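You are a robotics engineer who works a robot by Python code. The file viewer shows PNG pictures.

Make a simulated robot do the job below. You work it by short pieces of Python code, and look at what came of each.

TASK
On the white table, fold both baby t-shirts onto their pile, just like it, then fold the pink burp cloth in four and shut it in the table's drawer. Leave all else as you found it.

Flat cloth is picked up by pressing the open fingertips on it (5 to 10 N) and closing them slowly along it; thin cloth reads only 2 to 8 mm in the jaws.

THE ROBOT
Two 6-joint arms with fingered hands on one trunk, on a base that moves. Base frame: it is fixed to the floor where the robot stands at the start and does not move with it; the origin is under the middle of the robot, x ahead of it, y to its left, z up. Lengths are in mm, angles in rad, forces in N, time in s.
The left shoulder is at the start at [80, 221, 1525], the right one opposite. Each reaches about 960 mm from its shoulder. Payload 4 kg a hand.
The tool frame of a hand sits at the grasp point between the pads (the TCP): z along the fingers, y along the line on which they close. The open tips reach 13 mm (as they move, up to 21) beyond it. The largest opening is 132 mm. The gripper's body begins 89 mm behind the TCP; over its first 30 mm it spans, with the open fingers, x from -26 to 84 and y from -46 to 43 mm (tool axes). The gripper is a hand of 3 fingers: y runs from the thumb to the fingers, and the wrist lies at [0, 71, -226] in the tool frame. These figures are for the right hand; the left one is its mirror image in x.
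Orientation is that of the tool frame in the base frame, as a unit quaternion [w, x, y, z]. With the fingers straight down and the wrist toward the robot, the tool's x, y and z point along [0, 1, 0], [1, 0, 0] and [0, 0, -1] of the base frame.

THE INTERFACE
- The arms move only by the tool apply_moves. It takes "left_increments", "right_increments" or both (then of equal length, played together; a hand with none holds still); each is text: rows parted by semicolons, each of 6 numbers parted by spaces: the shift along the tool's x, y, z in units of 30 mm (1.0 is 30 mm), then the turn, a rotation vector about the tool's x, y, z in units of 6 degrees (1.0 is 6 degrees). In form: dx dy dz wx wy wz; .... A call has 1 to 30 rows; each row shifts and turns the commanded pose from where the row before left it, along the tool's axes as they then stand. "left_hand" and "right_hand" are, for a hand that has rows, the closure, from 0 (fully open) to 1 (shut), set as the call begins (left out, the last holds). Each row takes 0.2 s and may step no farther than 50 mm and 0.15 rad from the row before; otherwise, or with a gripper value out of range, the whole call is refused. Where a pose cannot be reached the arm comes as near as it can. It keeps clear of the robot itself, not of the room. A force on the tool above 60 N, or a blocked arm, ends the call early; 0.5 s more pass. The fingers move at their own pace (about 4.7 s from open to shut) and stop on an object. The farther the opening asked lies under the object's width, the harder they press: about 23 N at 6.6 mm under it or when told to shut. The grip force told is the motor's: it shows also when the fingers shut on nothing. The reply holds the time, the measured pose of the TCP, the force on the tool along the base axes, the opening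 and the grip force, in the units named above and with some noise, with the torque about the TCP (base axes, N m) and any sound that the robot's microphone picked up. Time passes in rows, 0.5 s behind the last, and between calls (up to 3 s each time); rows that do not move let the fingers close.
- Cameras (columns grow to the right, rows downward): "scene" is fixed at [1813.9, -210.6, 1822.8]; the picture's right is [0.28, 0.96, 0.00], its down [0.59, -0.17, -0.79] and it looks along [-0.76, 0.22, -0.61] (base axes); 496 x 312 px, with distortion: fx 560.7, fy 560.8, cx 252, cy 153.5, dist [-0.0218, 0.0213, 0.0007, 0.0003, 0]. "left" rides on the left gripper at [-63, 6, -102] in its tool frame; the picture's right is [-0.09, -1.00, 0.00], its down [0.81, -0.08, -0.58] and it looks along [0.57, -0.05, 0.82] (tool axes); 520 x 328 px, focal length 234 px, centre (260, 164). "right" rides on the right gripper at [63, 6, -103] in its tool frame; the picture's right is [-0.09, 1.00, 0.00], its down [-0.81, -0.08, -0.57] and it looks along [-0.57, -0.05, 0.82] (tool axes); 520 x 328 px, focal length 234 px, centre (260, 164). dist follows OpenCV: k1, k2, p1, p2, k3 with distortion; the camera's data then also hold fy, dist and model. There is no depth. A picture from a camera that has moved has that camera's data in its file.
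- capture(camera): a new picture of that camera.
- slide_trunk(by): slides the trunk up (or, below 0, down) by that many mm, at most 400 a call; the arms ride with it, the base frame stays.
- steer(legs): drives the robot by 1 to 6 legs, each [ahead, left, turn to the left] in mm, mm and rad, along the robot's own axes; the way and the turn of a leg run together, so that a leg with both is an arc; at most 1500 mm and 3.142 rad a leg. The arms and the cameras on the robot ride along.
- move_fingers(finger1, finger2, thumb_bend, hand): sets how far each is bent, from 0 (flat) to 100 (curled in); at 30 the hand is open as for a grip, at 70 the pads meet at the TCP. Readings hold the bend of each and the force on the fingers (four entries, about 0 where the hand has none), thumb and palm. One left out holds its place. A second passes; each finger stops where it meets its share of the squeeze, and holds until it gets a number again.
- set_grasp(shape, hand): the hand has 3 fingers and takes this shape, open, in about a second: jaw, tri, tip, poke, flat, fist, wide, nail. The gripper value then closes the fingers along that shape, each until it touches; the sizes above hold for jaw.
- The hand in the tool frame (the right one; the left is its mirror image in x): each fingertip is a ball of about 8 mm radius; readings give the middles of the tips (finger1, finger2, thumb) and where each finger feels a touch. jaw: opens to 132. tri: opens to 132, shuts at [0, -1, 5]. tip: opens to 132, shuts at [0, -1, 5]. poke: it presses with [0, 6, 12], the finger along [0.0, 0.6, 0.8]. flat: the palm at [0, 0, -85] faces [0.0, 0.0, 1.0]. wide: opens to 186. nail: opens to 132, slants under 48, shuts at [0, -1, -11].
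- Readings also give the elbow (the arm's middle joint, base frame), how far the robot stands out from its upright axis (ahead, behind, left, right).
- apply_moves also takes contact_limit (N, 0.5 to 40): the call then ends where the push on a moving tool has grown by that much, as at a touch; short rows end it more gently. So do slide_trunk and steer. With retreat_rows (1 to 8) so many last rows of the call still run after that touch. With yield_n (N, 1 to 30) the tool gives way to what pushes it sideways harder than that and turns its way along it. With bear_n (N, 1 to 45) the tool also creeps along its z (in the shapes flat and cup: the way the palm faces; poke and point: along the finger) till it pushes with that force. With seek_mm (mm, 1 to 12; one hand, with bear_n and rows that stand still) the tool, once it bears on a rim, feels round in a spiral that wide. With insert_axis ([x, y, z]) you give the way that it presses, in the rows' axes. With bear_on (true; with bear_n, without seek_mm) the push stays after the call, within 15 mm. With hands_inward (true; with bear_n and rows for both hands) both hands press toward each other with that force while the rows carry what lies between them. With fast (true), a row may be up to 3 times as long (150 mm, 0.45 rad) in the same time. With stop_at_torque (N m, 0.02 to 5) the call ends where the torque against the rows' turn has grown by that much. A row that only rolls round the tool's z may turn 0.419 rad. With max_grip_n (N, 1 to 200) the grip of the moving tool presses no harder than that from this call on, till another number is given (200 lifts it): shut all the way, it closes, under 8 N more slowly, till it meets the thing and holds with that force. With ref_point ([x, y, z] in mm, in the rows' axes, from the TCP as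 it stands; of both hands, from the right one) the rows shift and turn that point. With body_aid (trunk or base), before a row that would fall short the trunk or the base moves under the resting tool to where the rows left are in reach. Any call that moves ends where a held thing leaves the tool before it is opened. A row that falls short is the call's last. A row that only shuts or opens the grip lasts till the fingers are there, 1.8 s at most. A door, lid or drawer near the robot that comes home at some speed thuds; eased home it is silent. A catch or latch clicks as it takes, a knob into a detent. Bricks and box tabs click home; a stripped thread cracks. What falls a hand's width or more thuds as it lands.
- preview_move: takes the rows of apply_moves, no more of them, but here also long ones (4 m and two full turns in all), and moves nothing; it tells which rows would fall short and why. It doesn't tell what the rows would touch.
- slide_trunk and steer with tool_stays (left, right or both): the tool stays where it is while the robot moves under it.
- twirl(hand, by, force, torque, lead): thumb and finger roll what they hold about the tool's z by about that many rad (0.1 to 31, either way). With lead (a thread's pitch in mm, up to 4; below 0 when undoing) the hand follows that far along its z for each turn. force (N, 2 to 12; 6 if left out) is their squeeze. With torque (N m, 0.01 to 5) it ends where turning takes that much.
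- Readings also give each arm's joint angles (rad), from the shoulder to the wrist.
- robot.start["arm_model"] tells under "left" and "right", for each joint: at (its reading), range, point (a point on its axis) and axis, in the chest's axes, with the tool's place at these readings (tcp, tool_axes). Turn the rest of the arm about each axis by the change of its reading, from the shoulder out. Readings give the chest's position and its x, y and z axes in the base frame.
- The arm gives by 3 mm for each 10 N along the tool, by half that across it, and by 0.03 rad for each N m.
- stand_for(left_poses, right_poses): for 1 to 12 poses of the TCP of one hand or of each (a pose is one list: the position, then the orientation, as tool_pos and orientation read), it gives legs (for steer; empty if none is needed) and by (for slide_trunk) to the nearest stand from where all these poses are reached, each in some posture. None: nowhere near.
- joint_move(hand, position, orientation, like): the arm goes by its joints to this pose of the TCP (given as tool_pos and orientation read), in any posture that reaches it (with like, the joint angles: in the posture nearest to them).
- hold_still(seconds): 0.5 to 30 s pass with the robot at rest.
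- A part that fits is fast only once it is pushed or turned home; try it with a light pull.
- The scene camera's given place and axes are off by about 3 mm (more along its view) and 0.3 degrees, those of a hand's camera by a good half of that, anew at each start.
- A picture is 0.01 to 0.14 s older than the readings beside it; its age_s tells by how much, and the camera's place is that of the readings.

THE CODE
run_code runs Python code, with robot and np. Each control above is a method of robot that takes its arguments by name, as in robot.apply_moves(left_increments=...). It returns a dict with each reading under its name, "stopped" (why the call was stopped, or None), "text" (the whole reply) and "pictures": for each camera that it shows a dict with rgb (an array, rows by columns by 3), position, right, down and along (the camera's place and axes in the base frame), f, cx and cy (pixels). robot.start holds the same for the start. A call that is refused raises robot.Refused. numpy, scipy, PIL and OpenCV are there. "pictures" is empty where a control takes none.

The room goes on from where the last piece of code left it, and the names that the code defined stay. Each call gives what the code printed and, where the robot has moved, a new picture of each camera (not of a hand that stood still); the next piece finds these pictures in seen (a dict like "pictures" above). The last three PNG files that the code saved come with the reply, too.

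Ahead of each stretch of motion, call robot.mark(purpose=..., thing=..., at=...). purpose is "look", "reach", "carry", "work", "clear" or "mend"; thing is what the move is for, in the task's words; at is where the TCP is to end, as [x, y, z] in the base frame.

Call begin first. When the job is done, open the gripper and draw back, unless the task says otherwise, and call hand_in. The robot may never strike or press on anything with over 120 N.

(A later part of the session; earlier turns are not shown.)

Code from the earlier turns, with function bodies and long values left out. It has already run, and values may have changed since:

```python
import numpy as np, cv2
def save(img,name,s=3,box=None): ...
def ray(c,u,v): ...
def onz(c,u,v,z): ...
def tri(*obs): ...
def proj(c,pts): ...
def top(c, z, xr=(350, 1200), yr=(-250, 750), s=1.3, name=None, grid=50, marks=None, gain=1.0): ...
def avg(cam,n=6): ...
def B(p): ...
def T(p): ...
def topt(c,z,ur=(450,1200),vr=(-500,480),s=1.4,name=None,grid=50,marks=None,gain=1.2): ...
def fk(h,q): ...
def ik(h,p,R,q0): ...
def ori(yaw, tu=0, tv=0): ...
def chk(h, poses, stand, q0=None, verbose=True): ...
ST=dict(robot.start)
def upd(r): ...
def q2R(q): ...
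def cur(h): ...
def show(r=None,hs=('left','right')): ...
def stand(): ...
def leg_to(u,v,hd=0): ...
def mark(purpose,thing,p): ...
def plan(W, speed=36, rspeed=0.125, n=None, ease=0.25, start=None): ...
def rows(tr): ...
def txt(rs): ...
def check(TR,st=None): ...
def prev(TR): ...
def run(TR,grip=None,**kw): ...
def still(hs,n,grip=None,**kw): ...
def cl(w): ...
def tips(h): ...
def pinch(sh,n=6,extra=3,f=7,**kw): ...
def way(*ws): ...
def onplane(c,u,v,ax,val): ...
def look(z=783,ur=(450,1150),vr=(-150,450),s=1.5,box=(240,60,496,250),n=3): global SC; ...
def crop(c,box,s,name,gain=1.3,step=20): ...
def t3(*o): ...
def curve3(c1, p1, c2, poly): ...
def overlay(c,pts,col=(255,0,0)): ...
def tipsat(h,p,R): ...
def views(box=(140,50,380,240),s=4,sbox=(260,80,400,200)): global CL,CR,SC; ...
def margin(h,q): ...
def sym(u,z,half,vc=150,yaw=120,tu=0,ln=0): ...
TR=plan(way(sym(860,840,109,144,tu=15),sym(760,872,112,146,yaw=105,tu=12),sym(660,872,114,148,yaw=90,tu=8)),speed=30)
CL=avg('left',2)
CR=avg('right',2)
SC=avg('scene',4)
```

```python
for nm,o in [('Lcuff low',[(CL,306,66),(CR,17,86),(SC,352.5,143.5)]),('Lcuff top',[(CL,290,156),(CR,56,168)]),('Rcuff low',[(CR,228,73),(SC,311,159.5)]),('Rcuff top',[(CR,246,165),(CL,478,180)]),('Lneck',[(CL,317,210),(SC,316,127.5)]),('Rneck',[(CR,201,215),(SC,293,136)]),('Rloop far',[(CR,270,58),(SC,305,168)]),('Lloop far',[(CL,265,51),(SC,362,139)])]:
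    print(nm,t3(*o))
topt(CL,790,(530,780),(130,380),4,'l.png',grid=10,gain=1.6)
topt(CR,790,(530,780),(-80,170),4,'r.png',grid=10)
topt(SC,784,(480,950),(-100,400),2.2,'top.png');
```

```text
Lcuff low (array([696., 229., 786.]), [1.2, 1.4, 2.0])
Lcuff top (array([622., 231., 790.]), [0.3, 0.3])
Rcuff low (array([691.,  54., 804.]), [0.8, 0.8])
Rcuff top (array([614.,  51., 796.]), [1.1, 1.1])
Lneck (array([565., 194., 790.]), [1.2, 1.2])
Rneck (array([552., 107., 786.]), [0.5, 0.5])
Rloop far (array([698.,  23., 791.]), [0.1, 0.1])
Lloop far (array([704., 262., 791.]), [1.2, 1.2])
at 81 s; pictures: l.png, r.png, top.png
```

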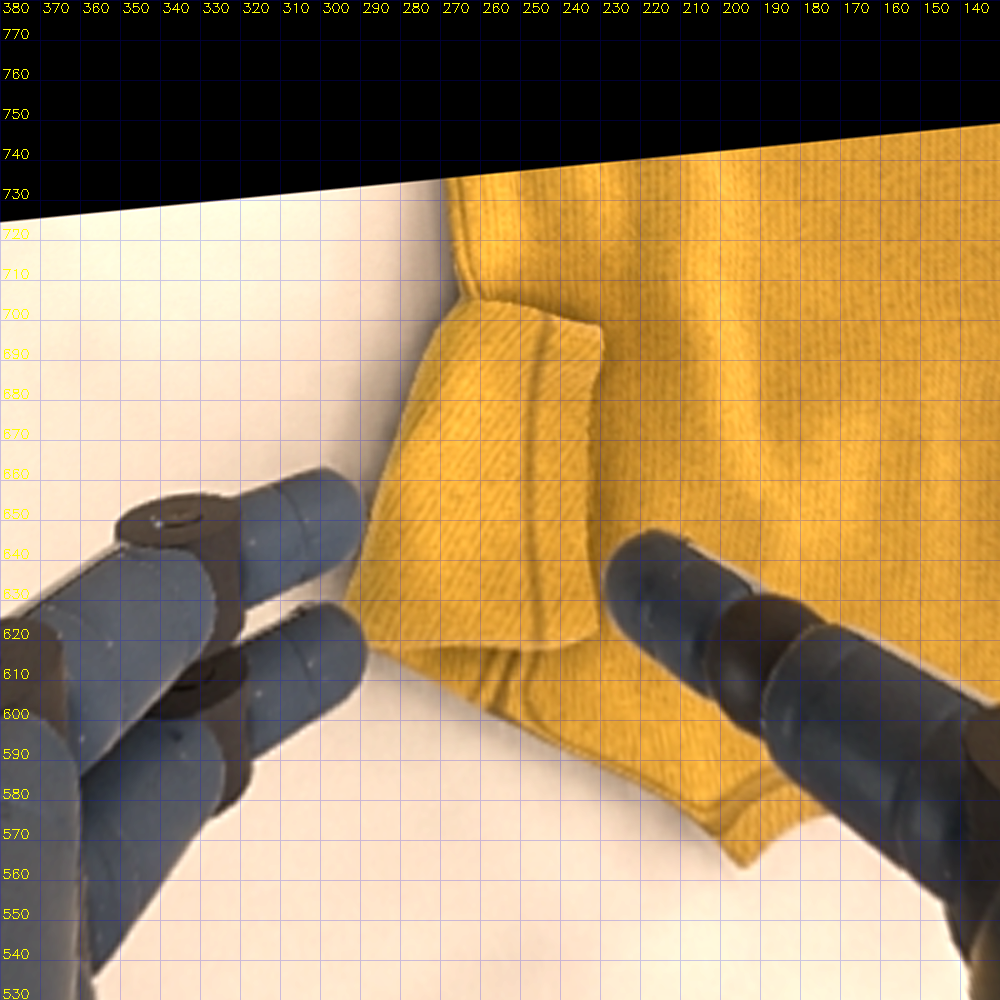

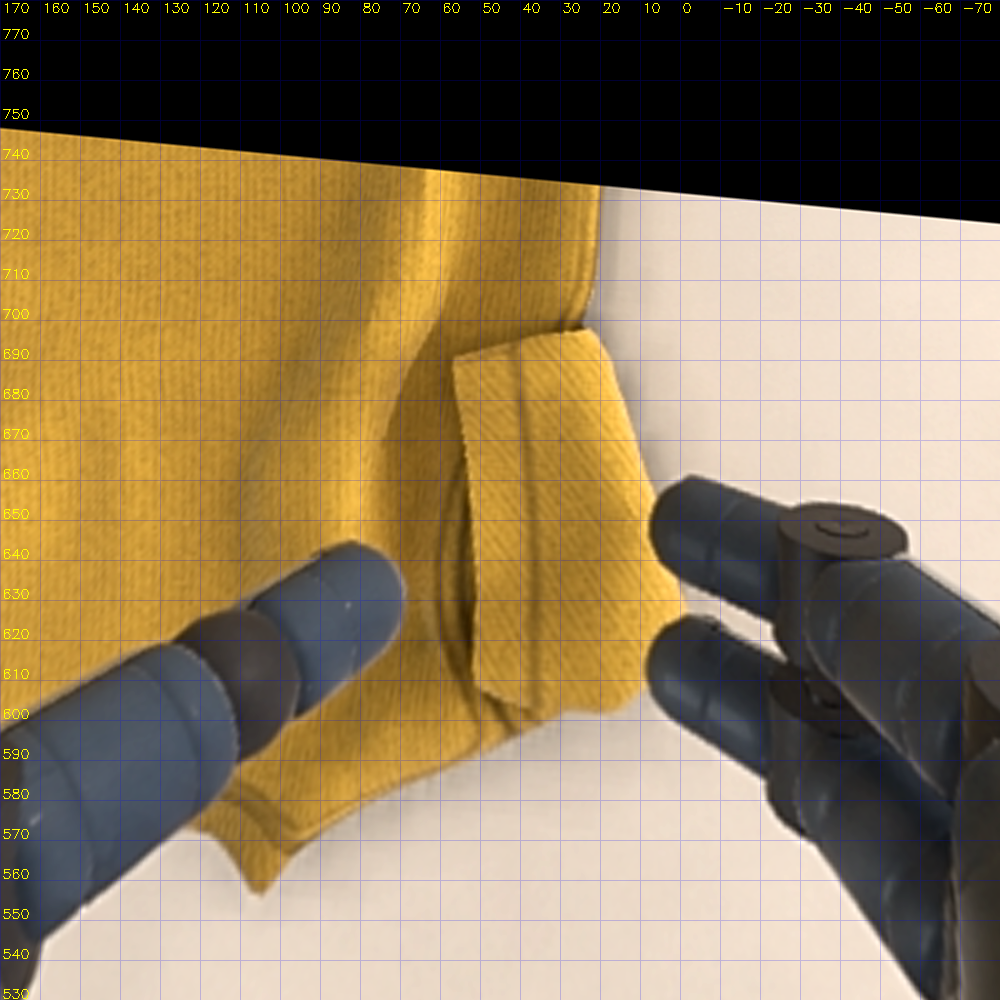

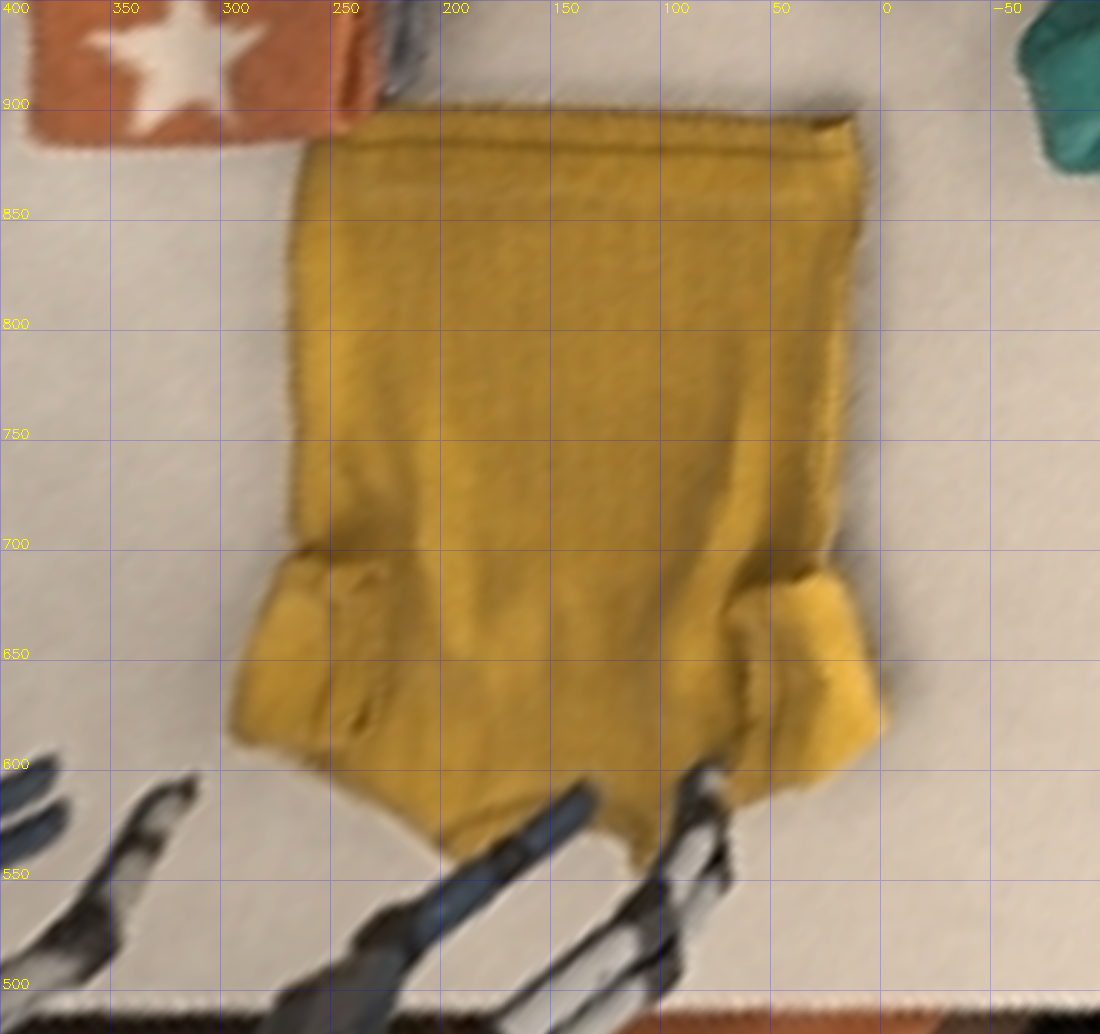

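```python
mark('work','yellow baby t-shirt: smooth the sleeves out',(680,391,807))
OL=ori(90,0,15);OR=ori(-90,0,-15)
TR=plan({'left':[((660,249,835),OL),((660,249,811),OL)],'right':[((655,37,835),OR),((655,37,811),OR)]},speed=18)
if check(TR):
    r=run(TR,cl(60))
    r=still(('left','right'),4,bear_n=3.5)
    print(np.round(tips('left')),np.round(tips('right')))
    pl,pr=cur('left')[0],cur('right')[0]
    TR=plan({'left':[(pl+[9,65,0],OL)],'right':[(pr+[8,-65,0],OR)]},n=7,ease=0.1)
    r=run(TR,bear_n=3.5)
    views(box=(100,20,460,280),s=3,sbox=(250,90,420,215))
```

```text
left n 5 maxerr 0.0 at 3 qmin [-0.22 -0.1   1.41  0.43 -1.46  1.52] qmax [-0.03  0.03  1.7   0.7  -1.36  1.75] dq 0.10 step 16 0.11
right n 5 maxerr 0.0 at 0 qmin [-0.33 -0.09  1.4   0.42 -1.39  1.63] qmax [-0.17  0.05  1.68  0.68 -1.32  1.84] dq 0.10 step 16 0.11
t 82.2 stopped: None []
left [659.5 248.8 811.7] yaw 89 z [ 0.    0.25 -0.97] F [ 0.7  0.1 -0.5] w 59.8 g 0.0 ff [0.0, 0.0, 0.0, 0.1, 0.0, 0.0] q [-0.22  0.04  1.42  0.44 -1.37  1.72]
right [654.7  36.8 810.5] yaw -90 z [ 0.   -0.26 -0.97] F [0.3 1.3 0.2] w 59.8 g 0.2 ff [0.1, 0.0, 0.0, 0.0, 0.0, 0.0] q [-0.32  0.05  1.4   0.43 -1.32  1.8 ]
t 83.5 stopped: None []
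left [659.1 250.  805.9] yaw 89 z [ 0.    0.25 -0.97] F [ 0.5 -1.   1.5] w 59.8 g 0.0 ff [0.0, 0.0, 0.1, 0.1, 0.0, 0.1] q [-0.22  0.04  1.4   0.44 -1.36  1.7 ]
right [654.8  35.6 806.2] yaw -90 z [ 0.   -0.26 -0.97] F [0.8 1.6 0.6] w 59.8 g 0.0 ff [0.0, 0.0, 0.0, 0.0, 0.0, 0.0] q [-0.31  0.05  1.38  0.43 -1.31  1.79]
[[671. 288. 811.]
 [648. 289. 811.]
 [658. 213. 792.]] [[667.  -1. 812.]
 [643.  -2. 812.]
 [654.  73. 793.]]
t 85.6 stopped: None []
left [668.  312.8 808.2] yaw 90 z [-0.    0.25 -0.97] F [ 0.5 -8.3 -0.6] w 64.8 g 0.2 ff [0.0, 0.1, 0.0, 0.1, 0.0, 0.1] q [-0.06  0.04  1.4   0.44 -1.43  1.57]
right [663.5 -27.  809. ] yaw -90 z [ 0.   -0.25 -0.97] F [ 0.2 10.  -0.2] w 64.8 g 0.2 ff [0.0, 0.1, 0.1, 0.0, 0.0, 0.1] q [-0.15  0.03  1.41  0.44 -1.39  1.65]
at 86 s; pictures: scene, right, left, l.png, r.png, s.png
```

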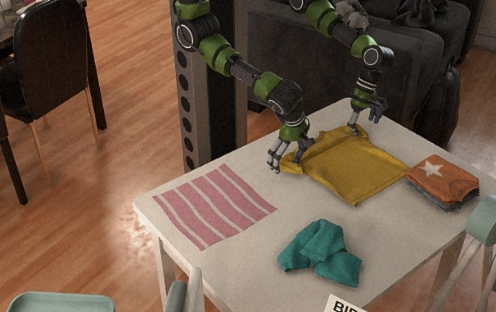

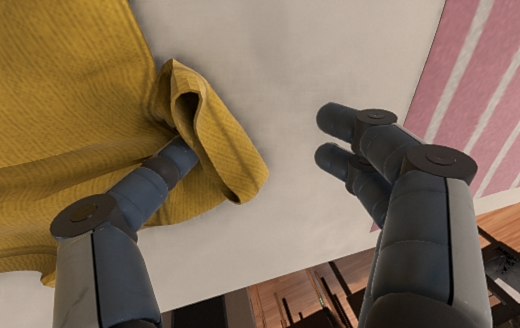

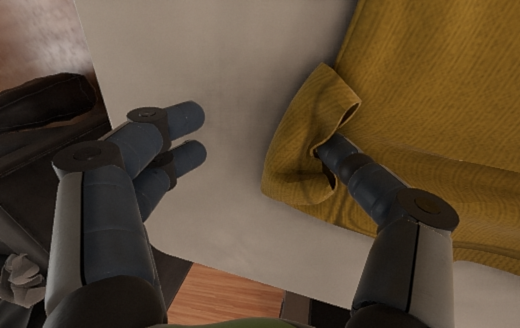

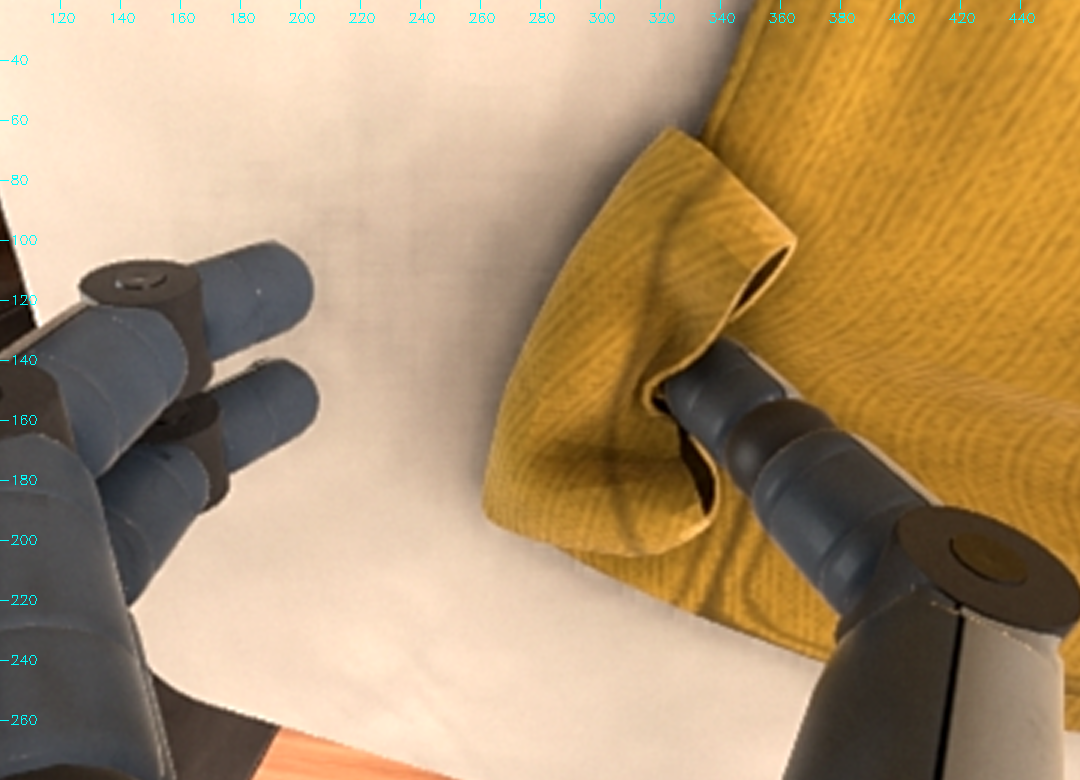

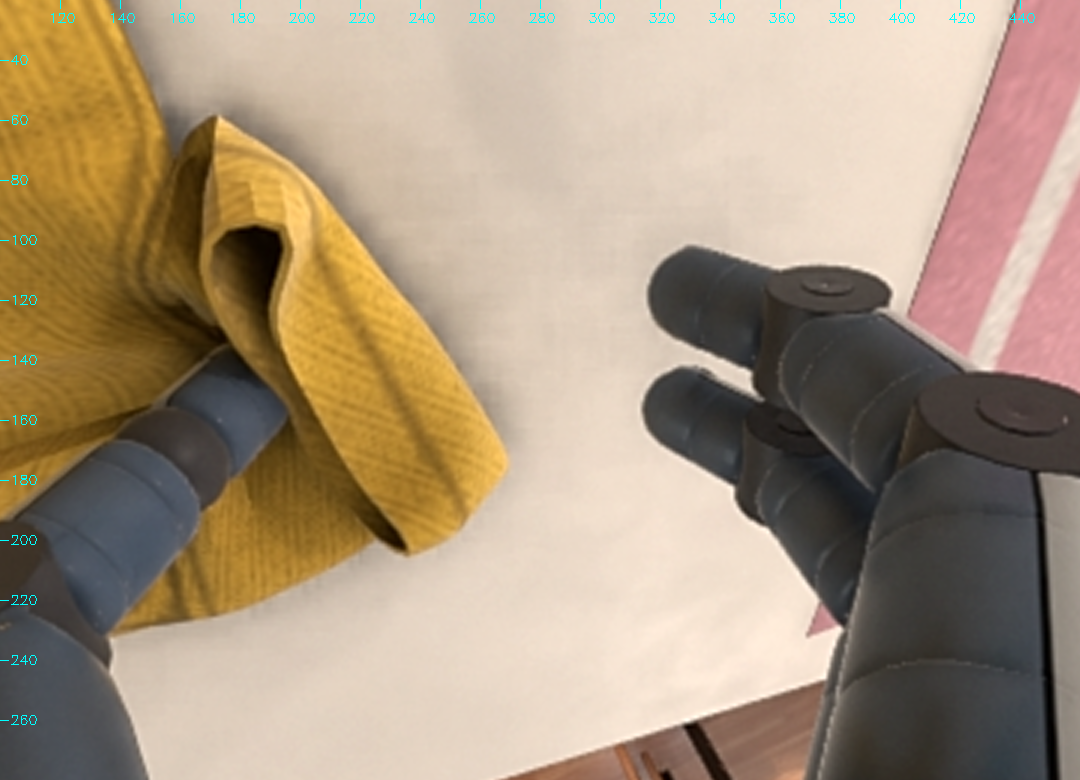

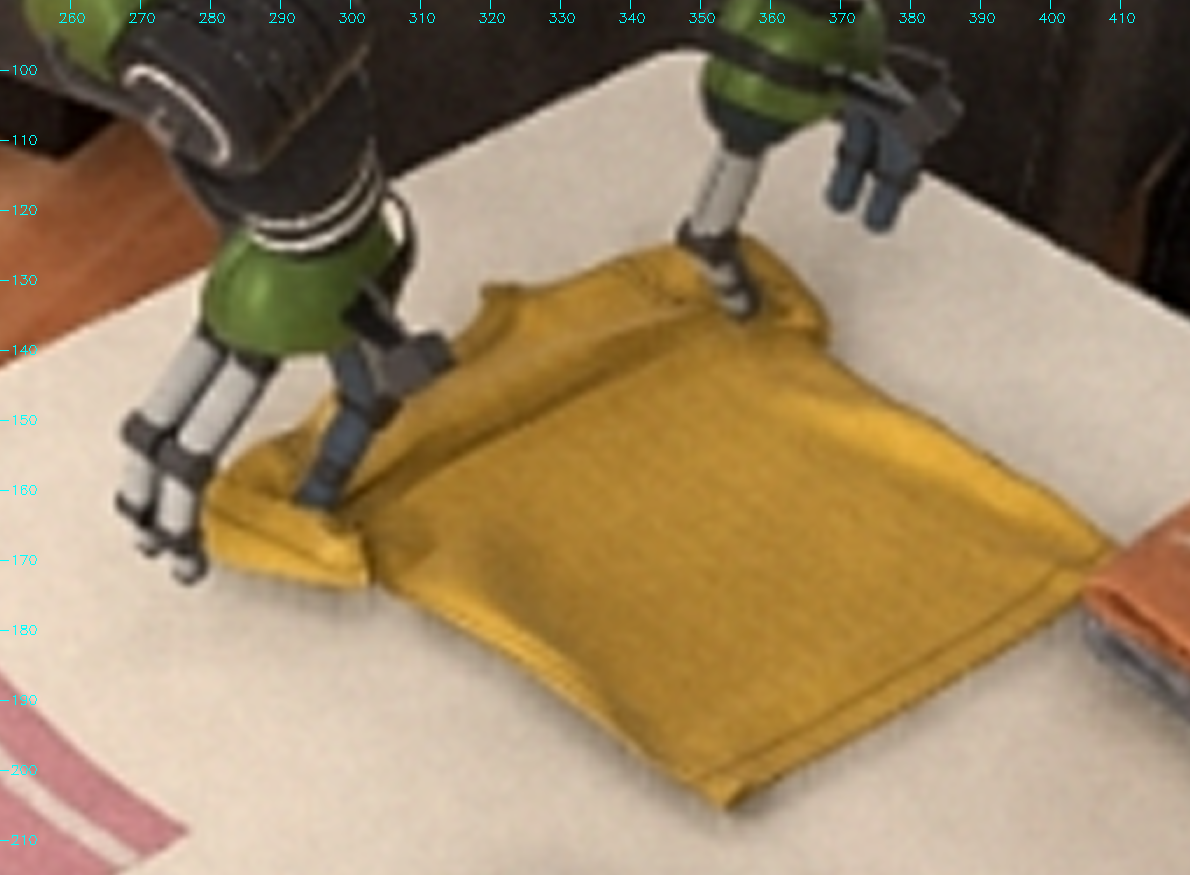

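```python
TR=plan({'left':[((667,298,819),OL)],'right':[((662,-12,820),OR)]},n=3)
r=run(TR)
views(box=(100,20,460,280),s=3,sbox=(250,90,420,215))
```

```text
t 87.6 stopped: None []
left [666.9 299.  818.9] yaw 90 z [-0.01  0.26 -0.97] F [ 0.2 -5.4 -1.4] w 55.6 g 0.0 ff [0.1, 0.0, 0.0, 0.0, 0.0, 0.0] q [-0.1   0.03  1.44  0.44 -1.44  1.63]
right [661.8 -12.6 819.6] yaw -90 z [-0.   -0.26 -0.96] F [ 0.7  6.3 -1.1] w 55.6 g 0.1 ff [0.0, 0.1, 0.1, 0.1, 0.0, 0.0] q [-0.19  0.03  1.44  0.43 -1.41  1.71]
at 88 s; pictures: scene, right, left, l.png, r.png, s.png
```

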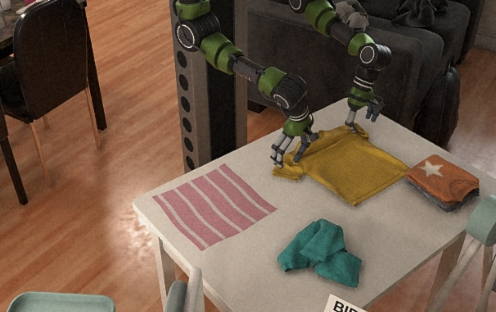

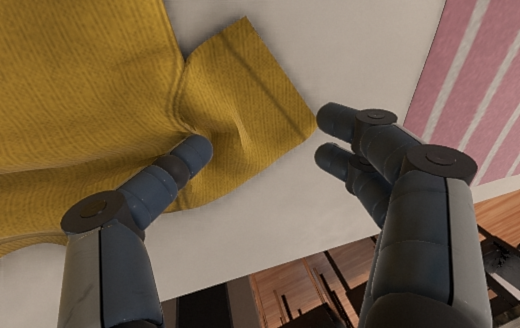

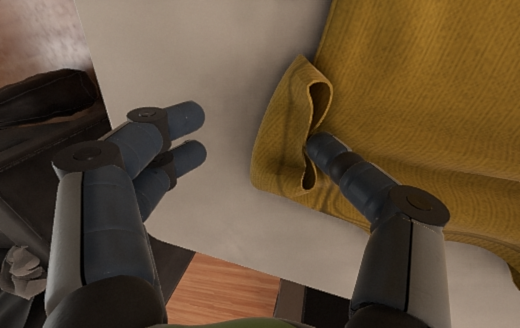

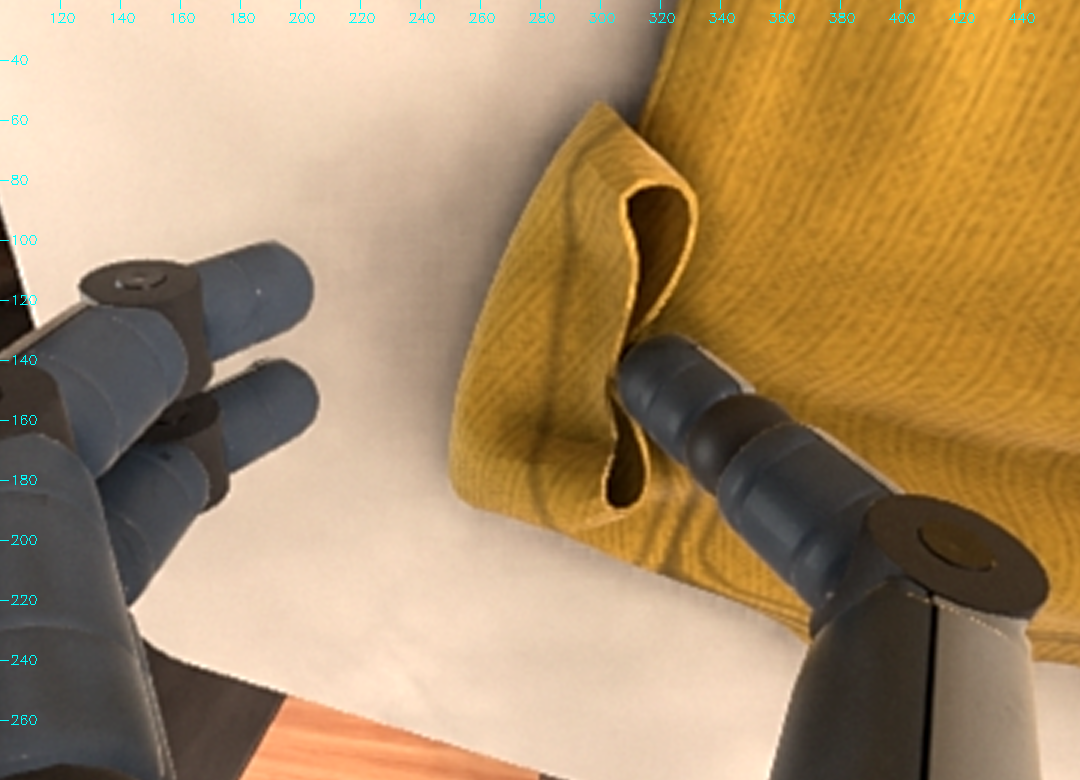

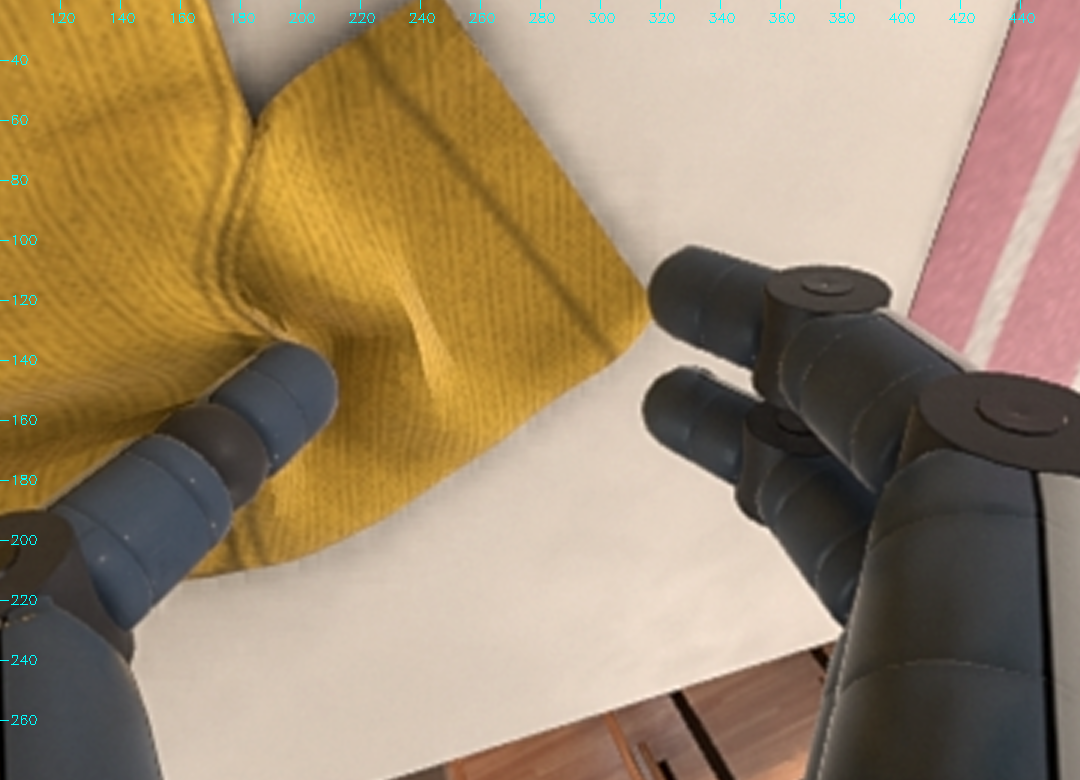

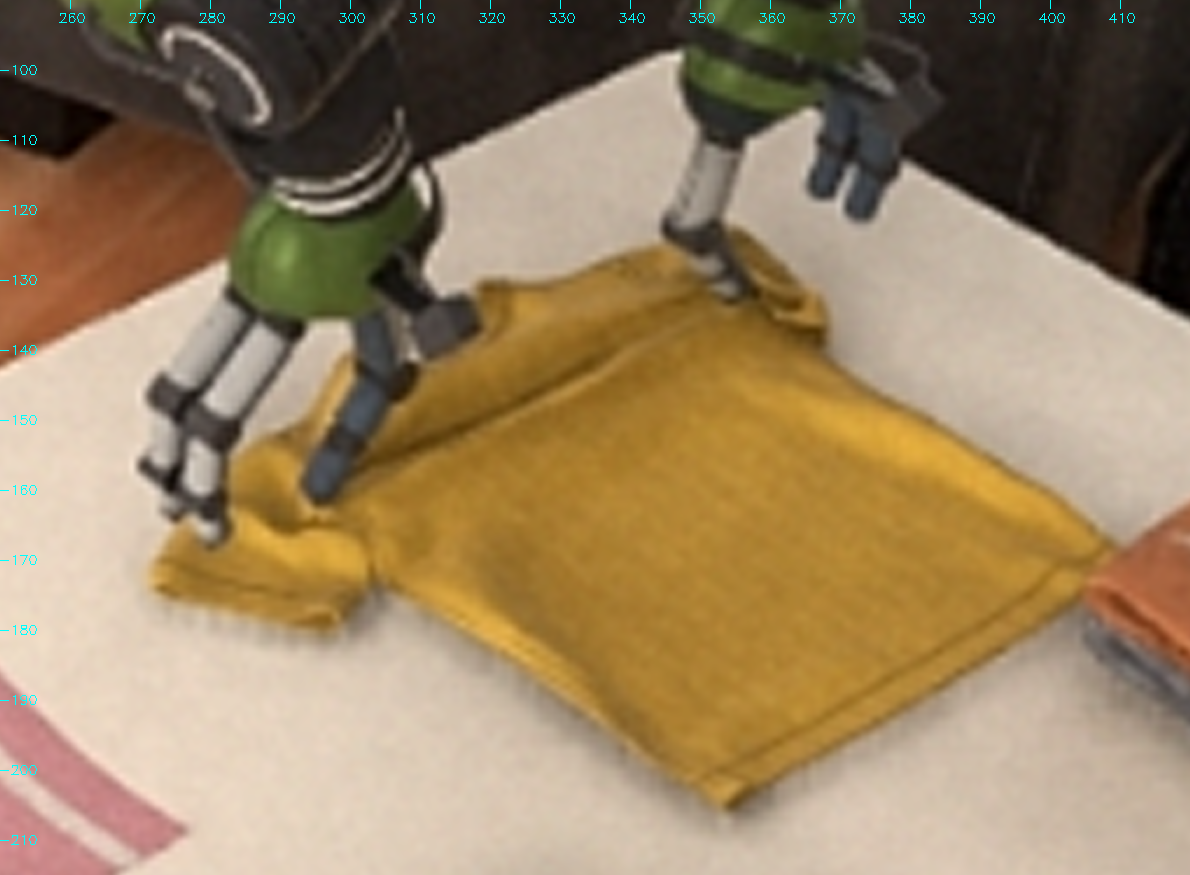

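```python
TR=plan({'left':[((667,280,821),OL)],'right':[((662,7,823),OR)]},n=3)
r=run(TR)
views(box=(100,20,460,280),s=3,sbox=(250,90,420,215))
```

```text
t 88.9 stopped: None []
left [666.9 281.1 820.7] yaw 90 z [ 0.    0.27 -0.96] F [-0.1  0.5 -1.1] w 58.8 g 0.1 ff [0.0, 0.1, 0.1, 0.1, 0.0, 0.0] q [-0.15  0.04  1.44  0.43 -1.43  1.67]
right [661.6   5.4 822.8] yaw -90 z [ 0.   -0.26 -0.96] F [ 0.4  0.9 -0.5] w 58.8 g 0.1 ff [0.0, 0.1, 0.0, 0.0, 0.0, 0.0] q [-0.24  0.04  1.45  0.43 -1.39  1.75]
at 89 s; pictures: scene, right, left, l.png, r.png, s.png
```

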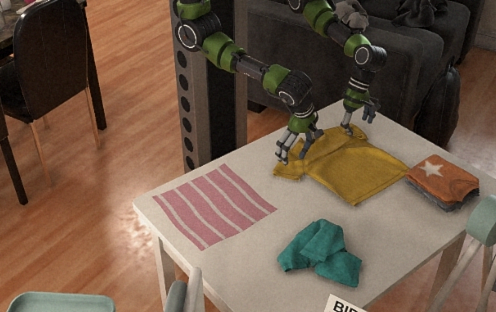

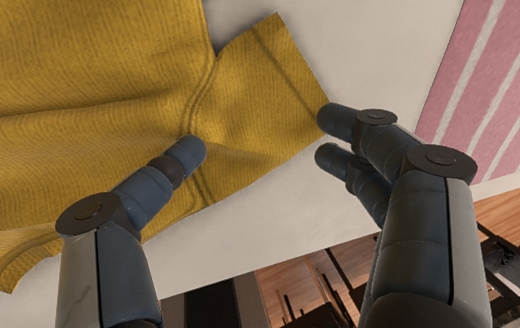

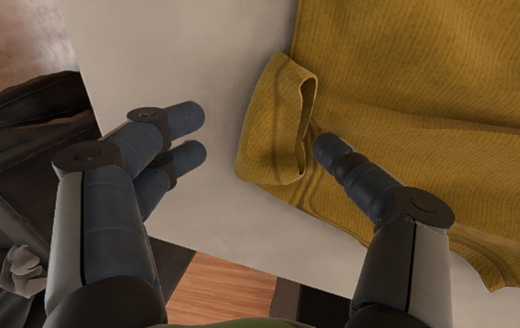

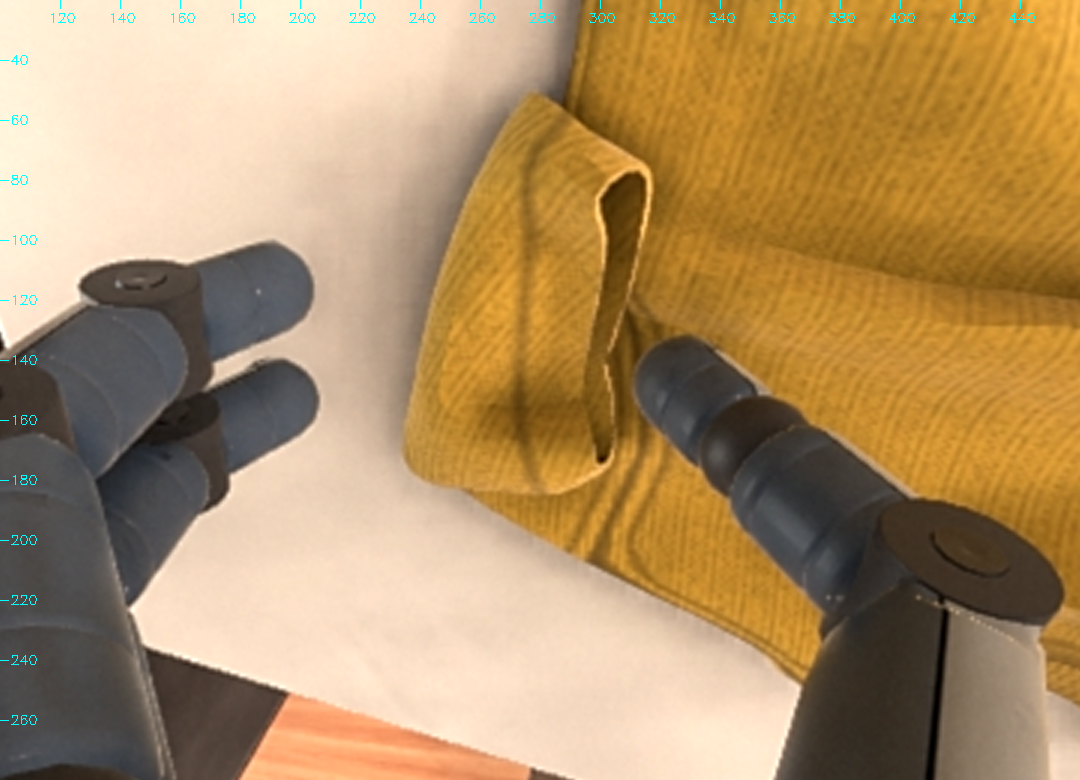

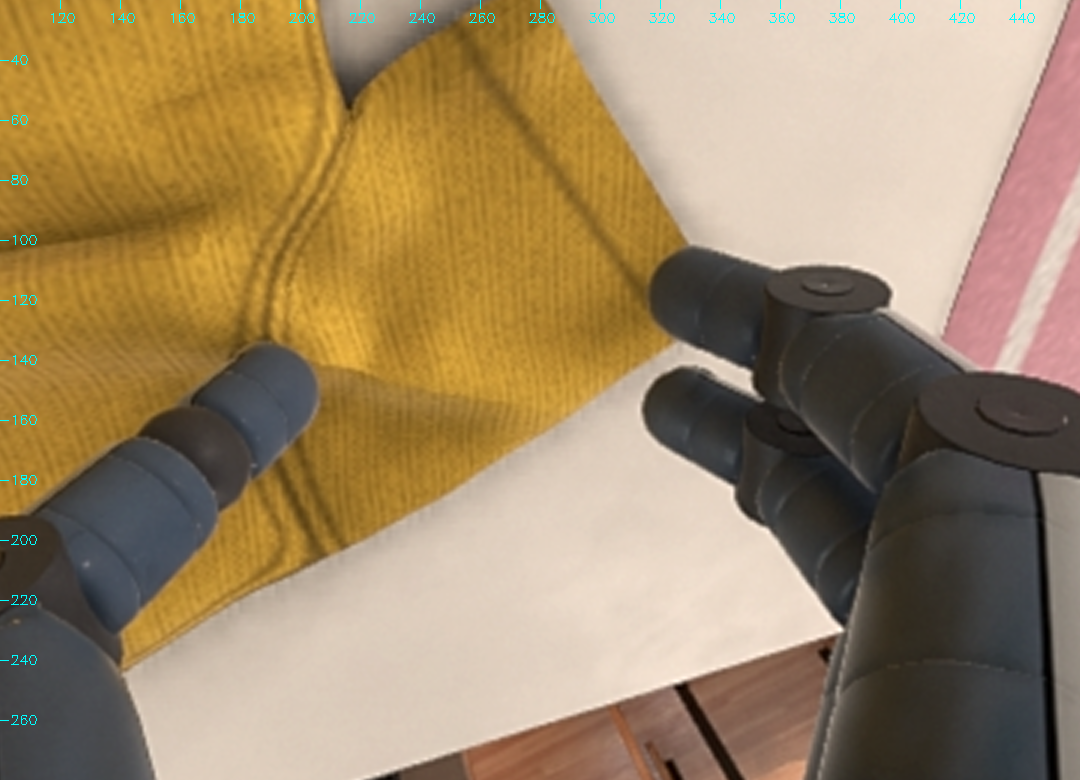

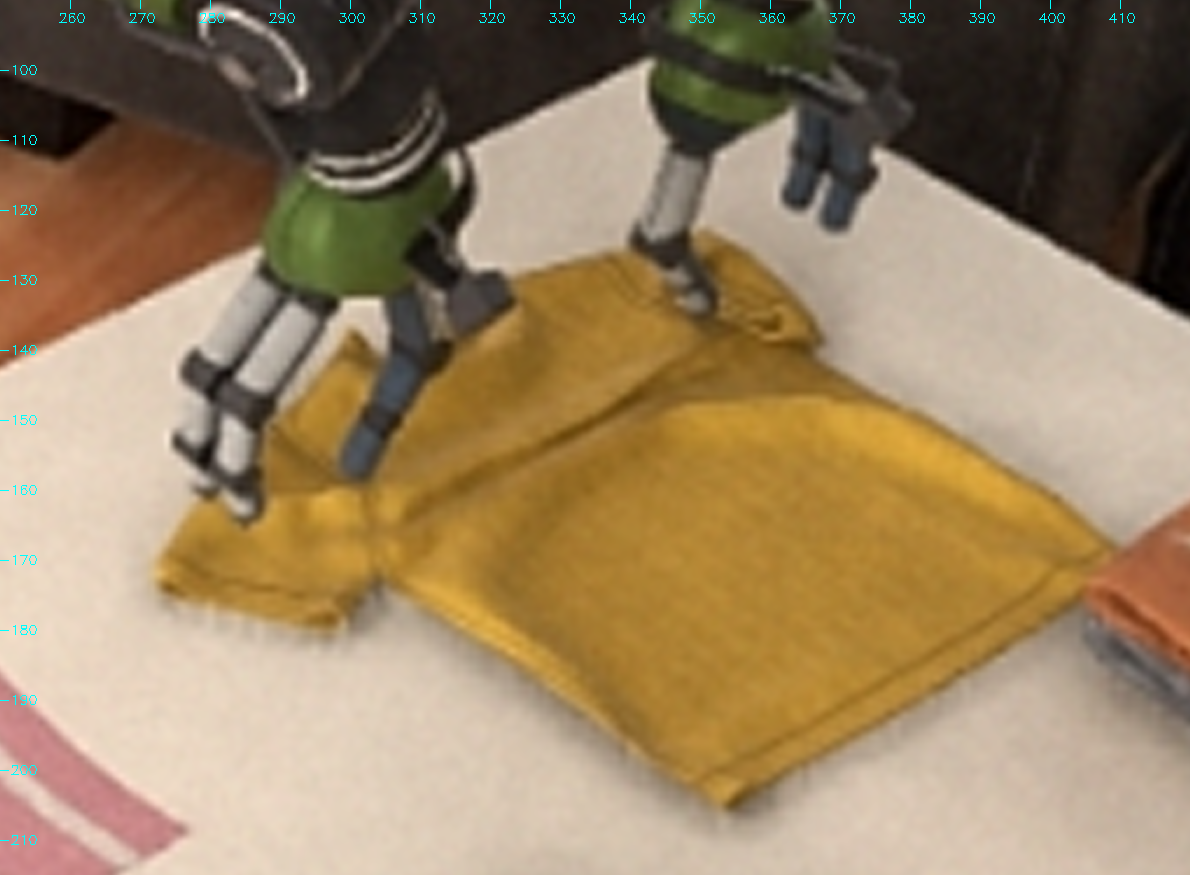

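```python
SC=avg('scene',6)
topt(SC,784,(480,950),(-100,400),2.2,'top.png');
topt(CR,785,(530,780),(-100,170),4,'r.png',grid=10)
topt(CL,785,(530,780),(110,380),4,'l.png',grid=10,gain=1.6)
for nm,o in [('Lcuff low',[(CL,311,77),(SC,361,136.5)]),('Lloop far',[(CL,278,52),(SC,367,138)]),('Lloop near',[(CL,235,176),(SC,351,123.5)]),('Rcuff top',[(CR,330,110),(SC,272,172.5)]),('Rcuff low',[(CR,277,12),(SC,298.5,179)]),('Rpit',[(CR,216,56),(SC,304.5,172)])]:
    print(nm,t3(*o))
print(np.round(tips('left')))
```

```text
Lcuff low (array([698., 263., 796.]), [2.1, 2.1])
Lloop far (array([706., 283., 786.]), [1.7, 1.7])
Lloop near (array([613., 307., 782.]), [0.2, 0.2])
Rcuff top (array([651., -59., 782.]), [4.3, 4.3])
Rcuff low (array([717., -20., 785.]), [0.2, 0.2])
Rpit (array([702.,  16., 783.]), [1.2, 1.2])
[[678. 319. 827.]
 [655. 320. 826.]
 [667. 245. 807.]]
at 89 s; pictures: top.png, r.png, l.png
```

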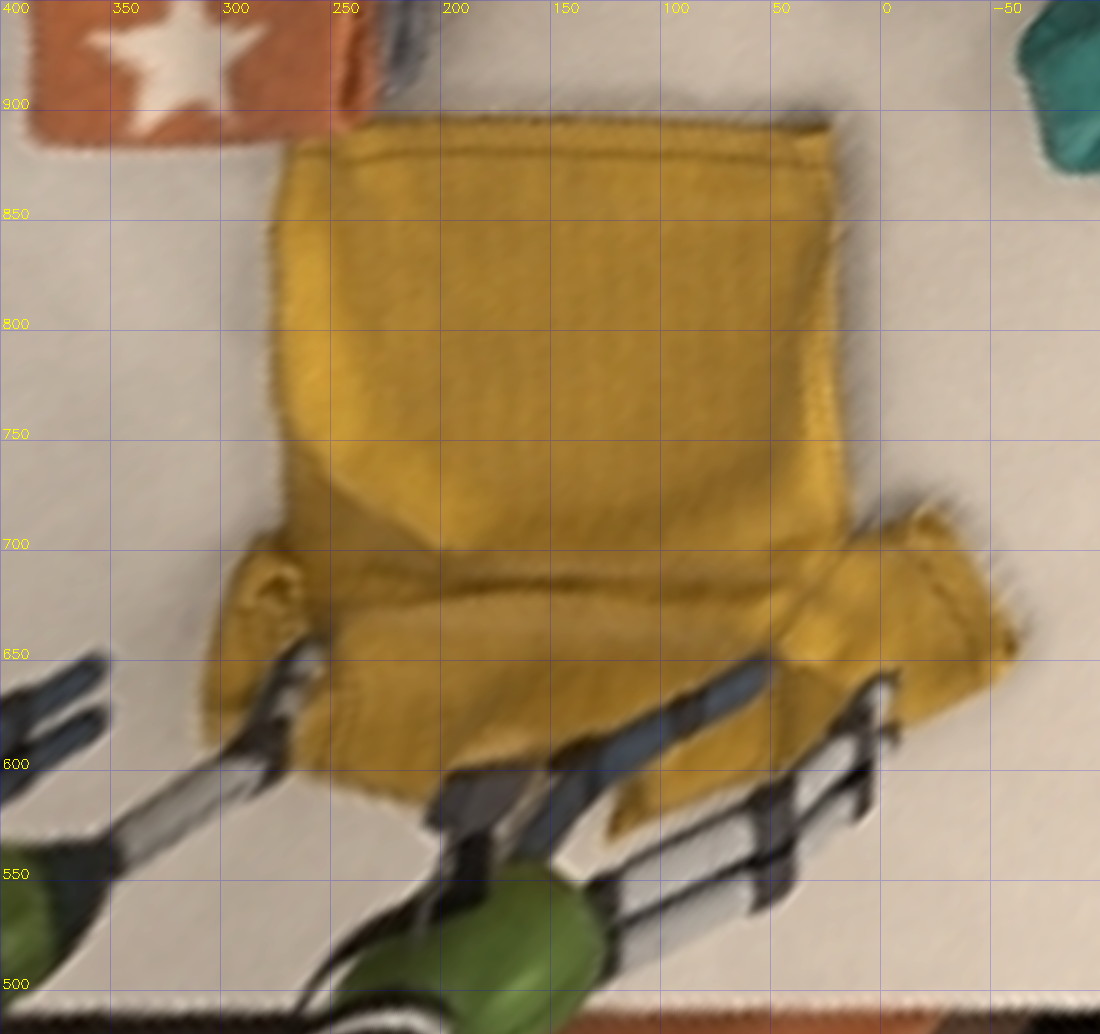

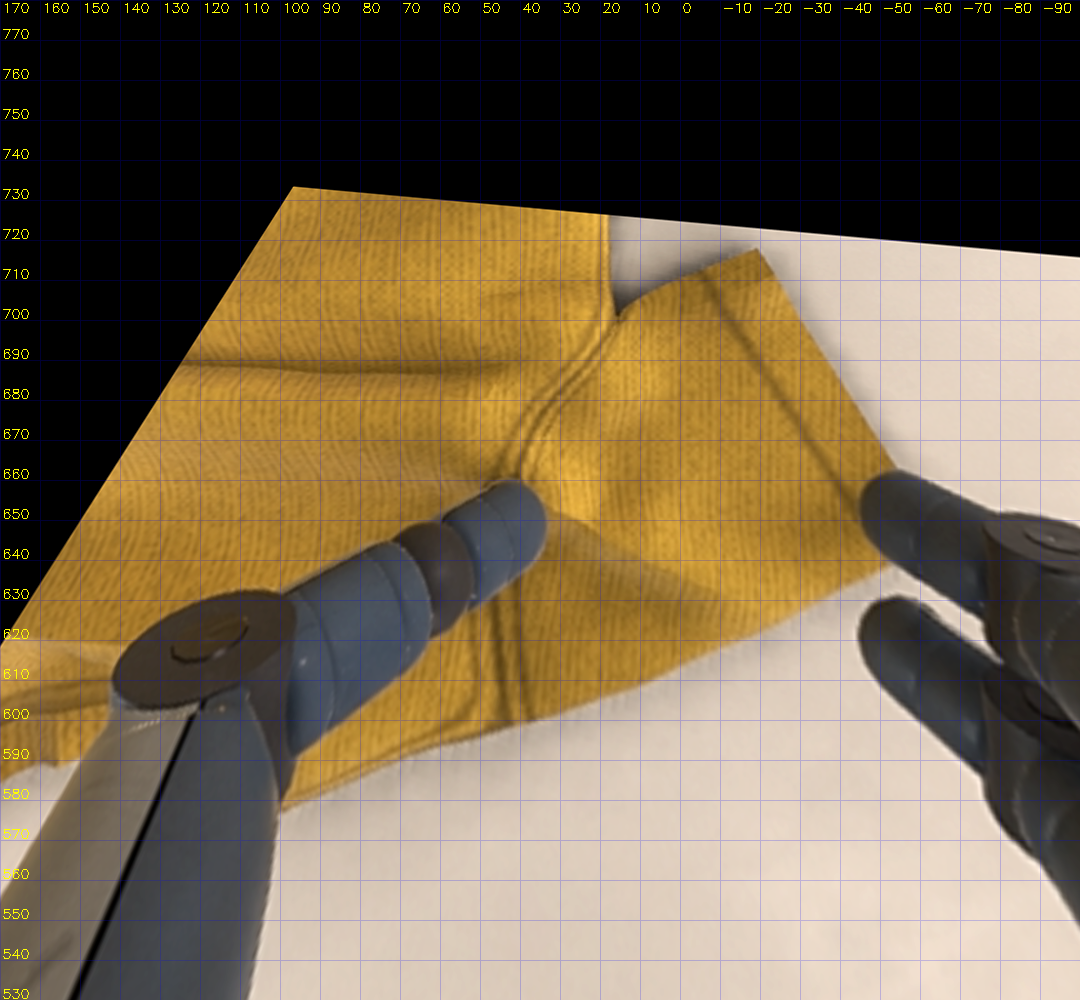

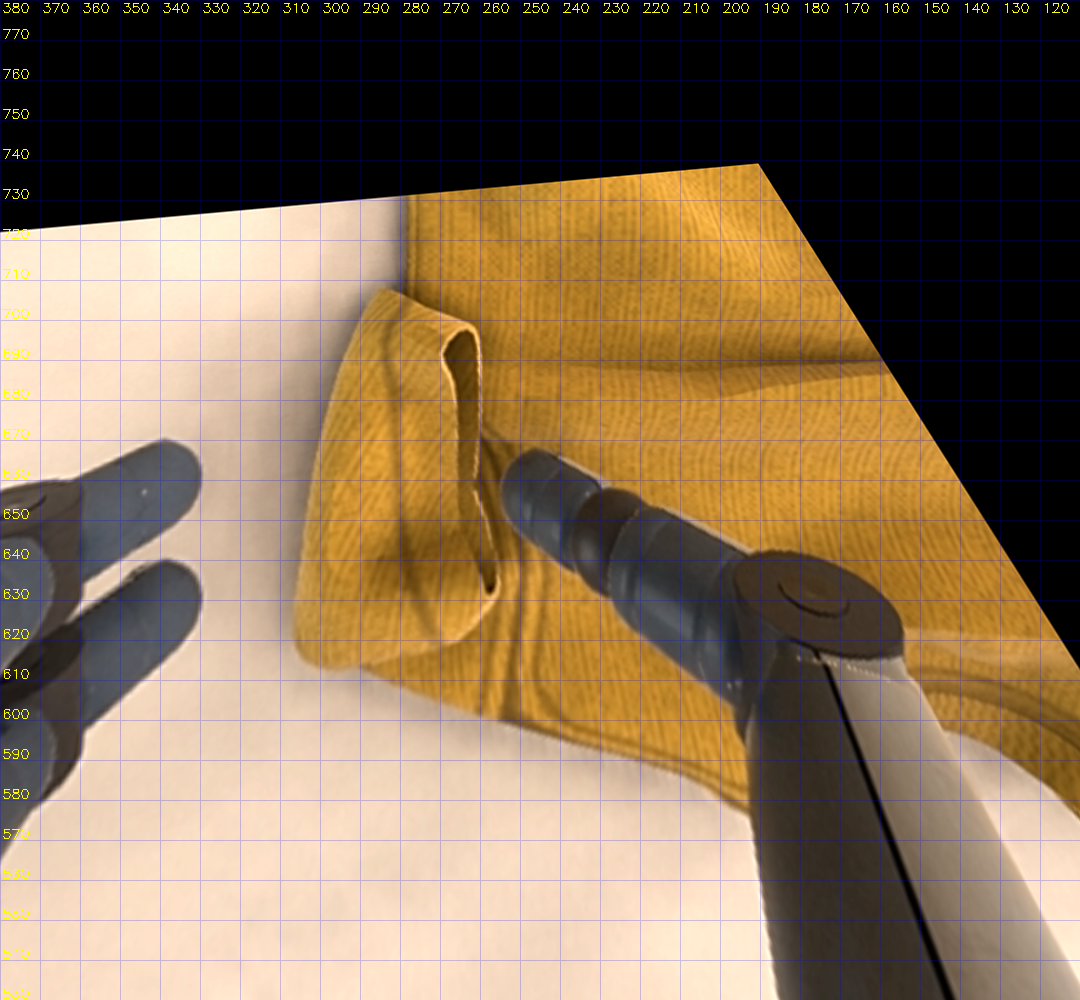

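```python
def way2(L,R): return {'left':L,'right':R}
st=list(stand());st[2]=1390
FL=[((655,-24,796),ori(90)),((654,-2,838),ori(90,3,-8)),((652,62,872),ori(90,6,-22)),((650,130,842),ori(90,6,-36)),((649,166,809),ori(90,6,-42))]
FR=[((876,43,796),ori(-90)),((876,50,815),ori(-90,4,-6)),((876,74,828),ori(-90,10,-18)),((876,98,818),ori(-90,16,-30)),((876,108,807),ori(-90,18,-35))]
chk('left',FL,st,ST['left_joint angles']);chk('right',FR,st,ST['right_joint angles'])
mark('work','yellow baby t-shirt: smooth the left sleeve out',(672,365,818))
TR=plan({'left':[((669,320,818),OL),((674,365,816),OL)],'right':[((680,8,850),ori(-90,0,-10)),((740,15,880),ori(-90,3,-3))]},speed=16)
if check(TR): r=run(TR,{'right':cl(24)})
views(box=(100,20,460,280),s=3,sbox=(250,90,420,215))
```

```text
left [655 -24 796] [-0.68  0.25  1.38  0.57 -1.21  2.16] err 0.0
left [654  -2 838] [-0.6   0.14  1.62  0.68 -1.25  2.1 ] err 0.0
left [652  62 872] [-0.37 -0.03  1.82  0.98 -1.3   1.87] err 0.0
left [650 130 842] [-0.07 -0.09  1.68  1.33 -1.45  1.52] err 0.0
left [649 166 809] [ 0.07 -0.07  1.5   1.43 -1.57  1.33] err 0.0
right [876  43 796] [-0.12  0.68  0.69  0.71 -1.35  1.53] err 0.0
right [876  50 815] [-0.17  0.6   0.91  0.59 -1.37  1.64] err 0.0
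right [876  74 828] [-0.31  0.57  1.    0.33 -1.32  1.78] err 0.0
right [876  98 818] [-0.44  0.6   0.9   0.06 -1.19  1.9 ] err 0.0
right [876 108 807] [-0.49  0.64  0.76 -0.05 -1.11  1.97] err 0.0
left n 9 maxerr 0.0 at 8 qmin [-0.15  0.02  1.42  0.43 -1.5   1.45] qmax [ 0.08  0.04  1.45  0.44 -1.42  1.66] dq 0.04 step 14 0.00
right n 9 maxerr 0.0 at 1 qmin [-0.25  0.03  1.42  0.43 -1.48  1.65] qmax [-0.12  0.18  1.49  0.64 -1.39  1.76] dq 0.03 step 15 0.03
t 91.3 stopped: None []
left [674.  364.8 815.6] yaw 90 z [ 0.    0.26 -0.97] F [-0.2 -0.6 -1.3] w 59.5 g 0.0 ff [0.0, 0.0, 0.1, 0.0, 0.1, 0.1] q [ 0.08  0.04  1.42  0.44 -1.5   1.46]
right [740.2  15.4 879.6] yaw -90 z [ 0.05 -0.05 -1.  ] F [ 0.1  0.2 -0.1] w 23.8 g 0.1 ff [0.0, 0.0, 0.0, 0.0, 0.1, 0.1] q [-0.12  0.18  1.41  0.64 -1.48  1.65]
at 91 s; pictures: scene, right, left, l.png, r.png, s.png
```

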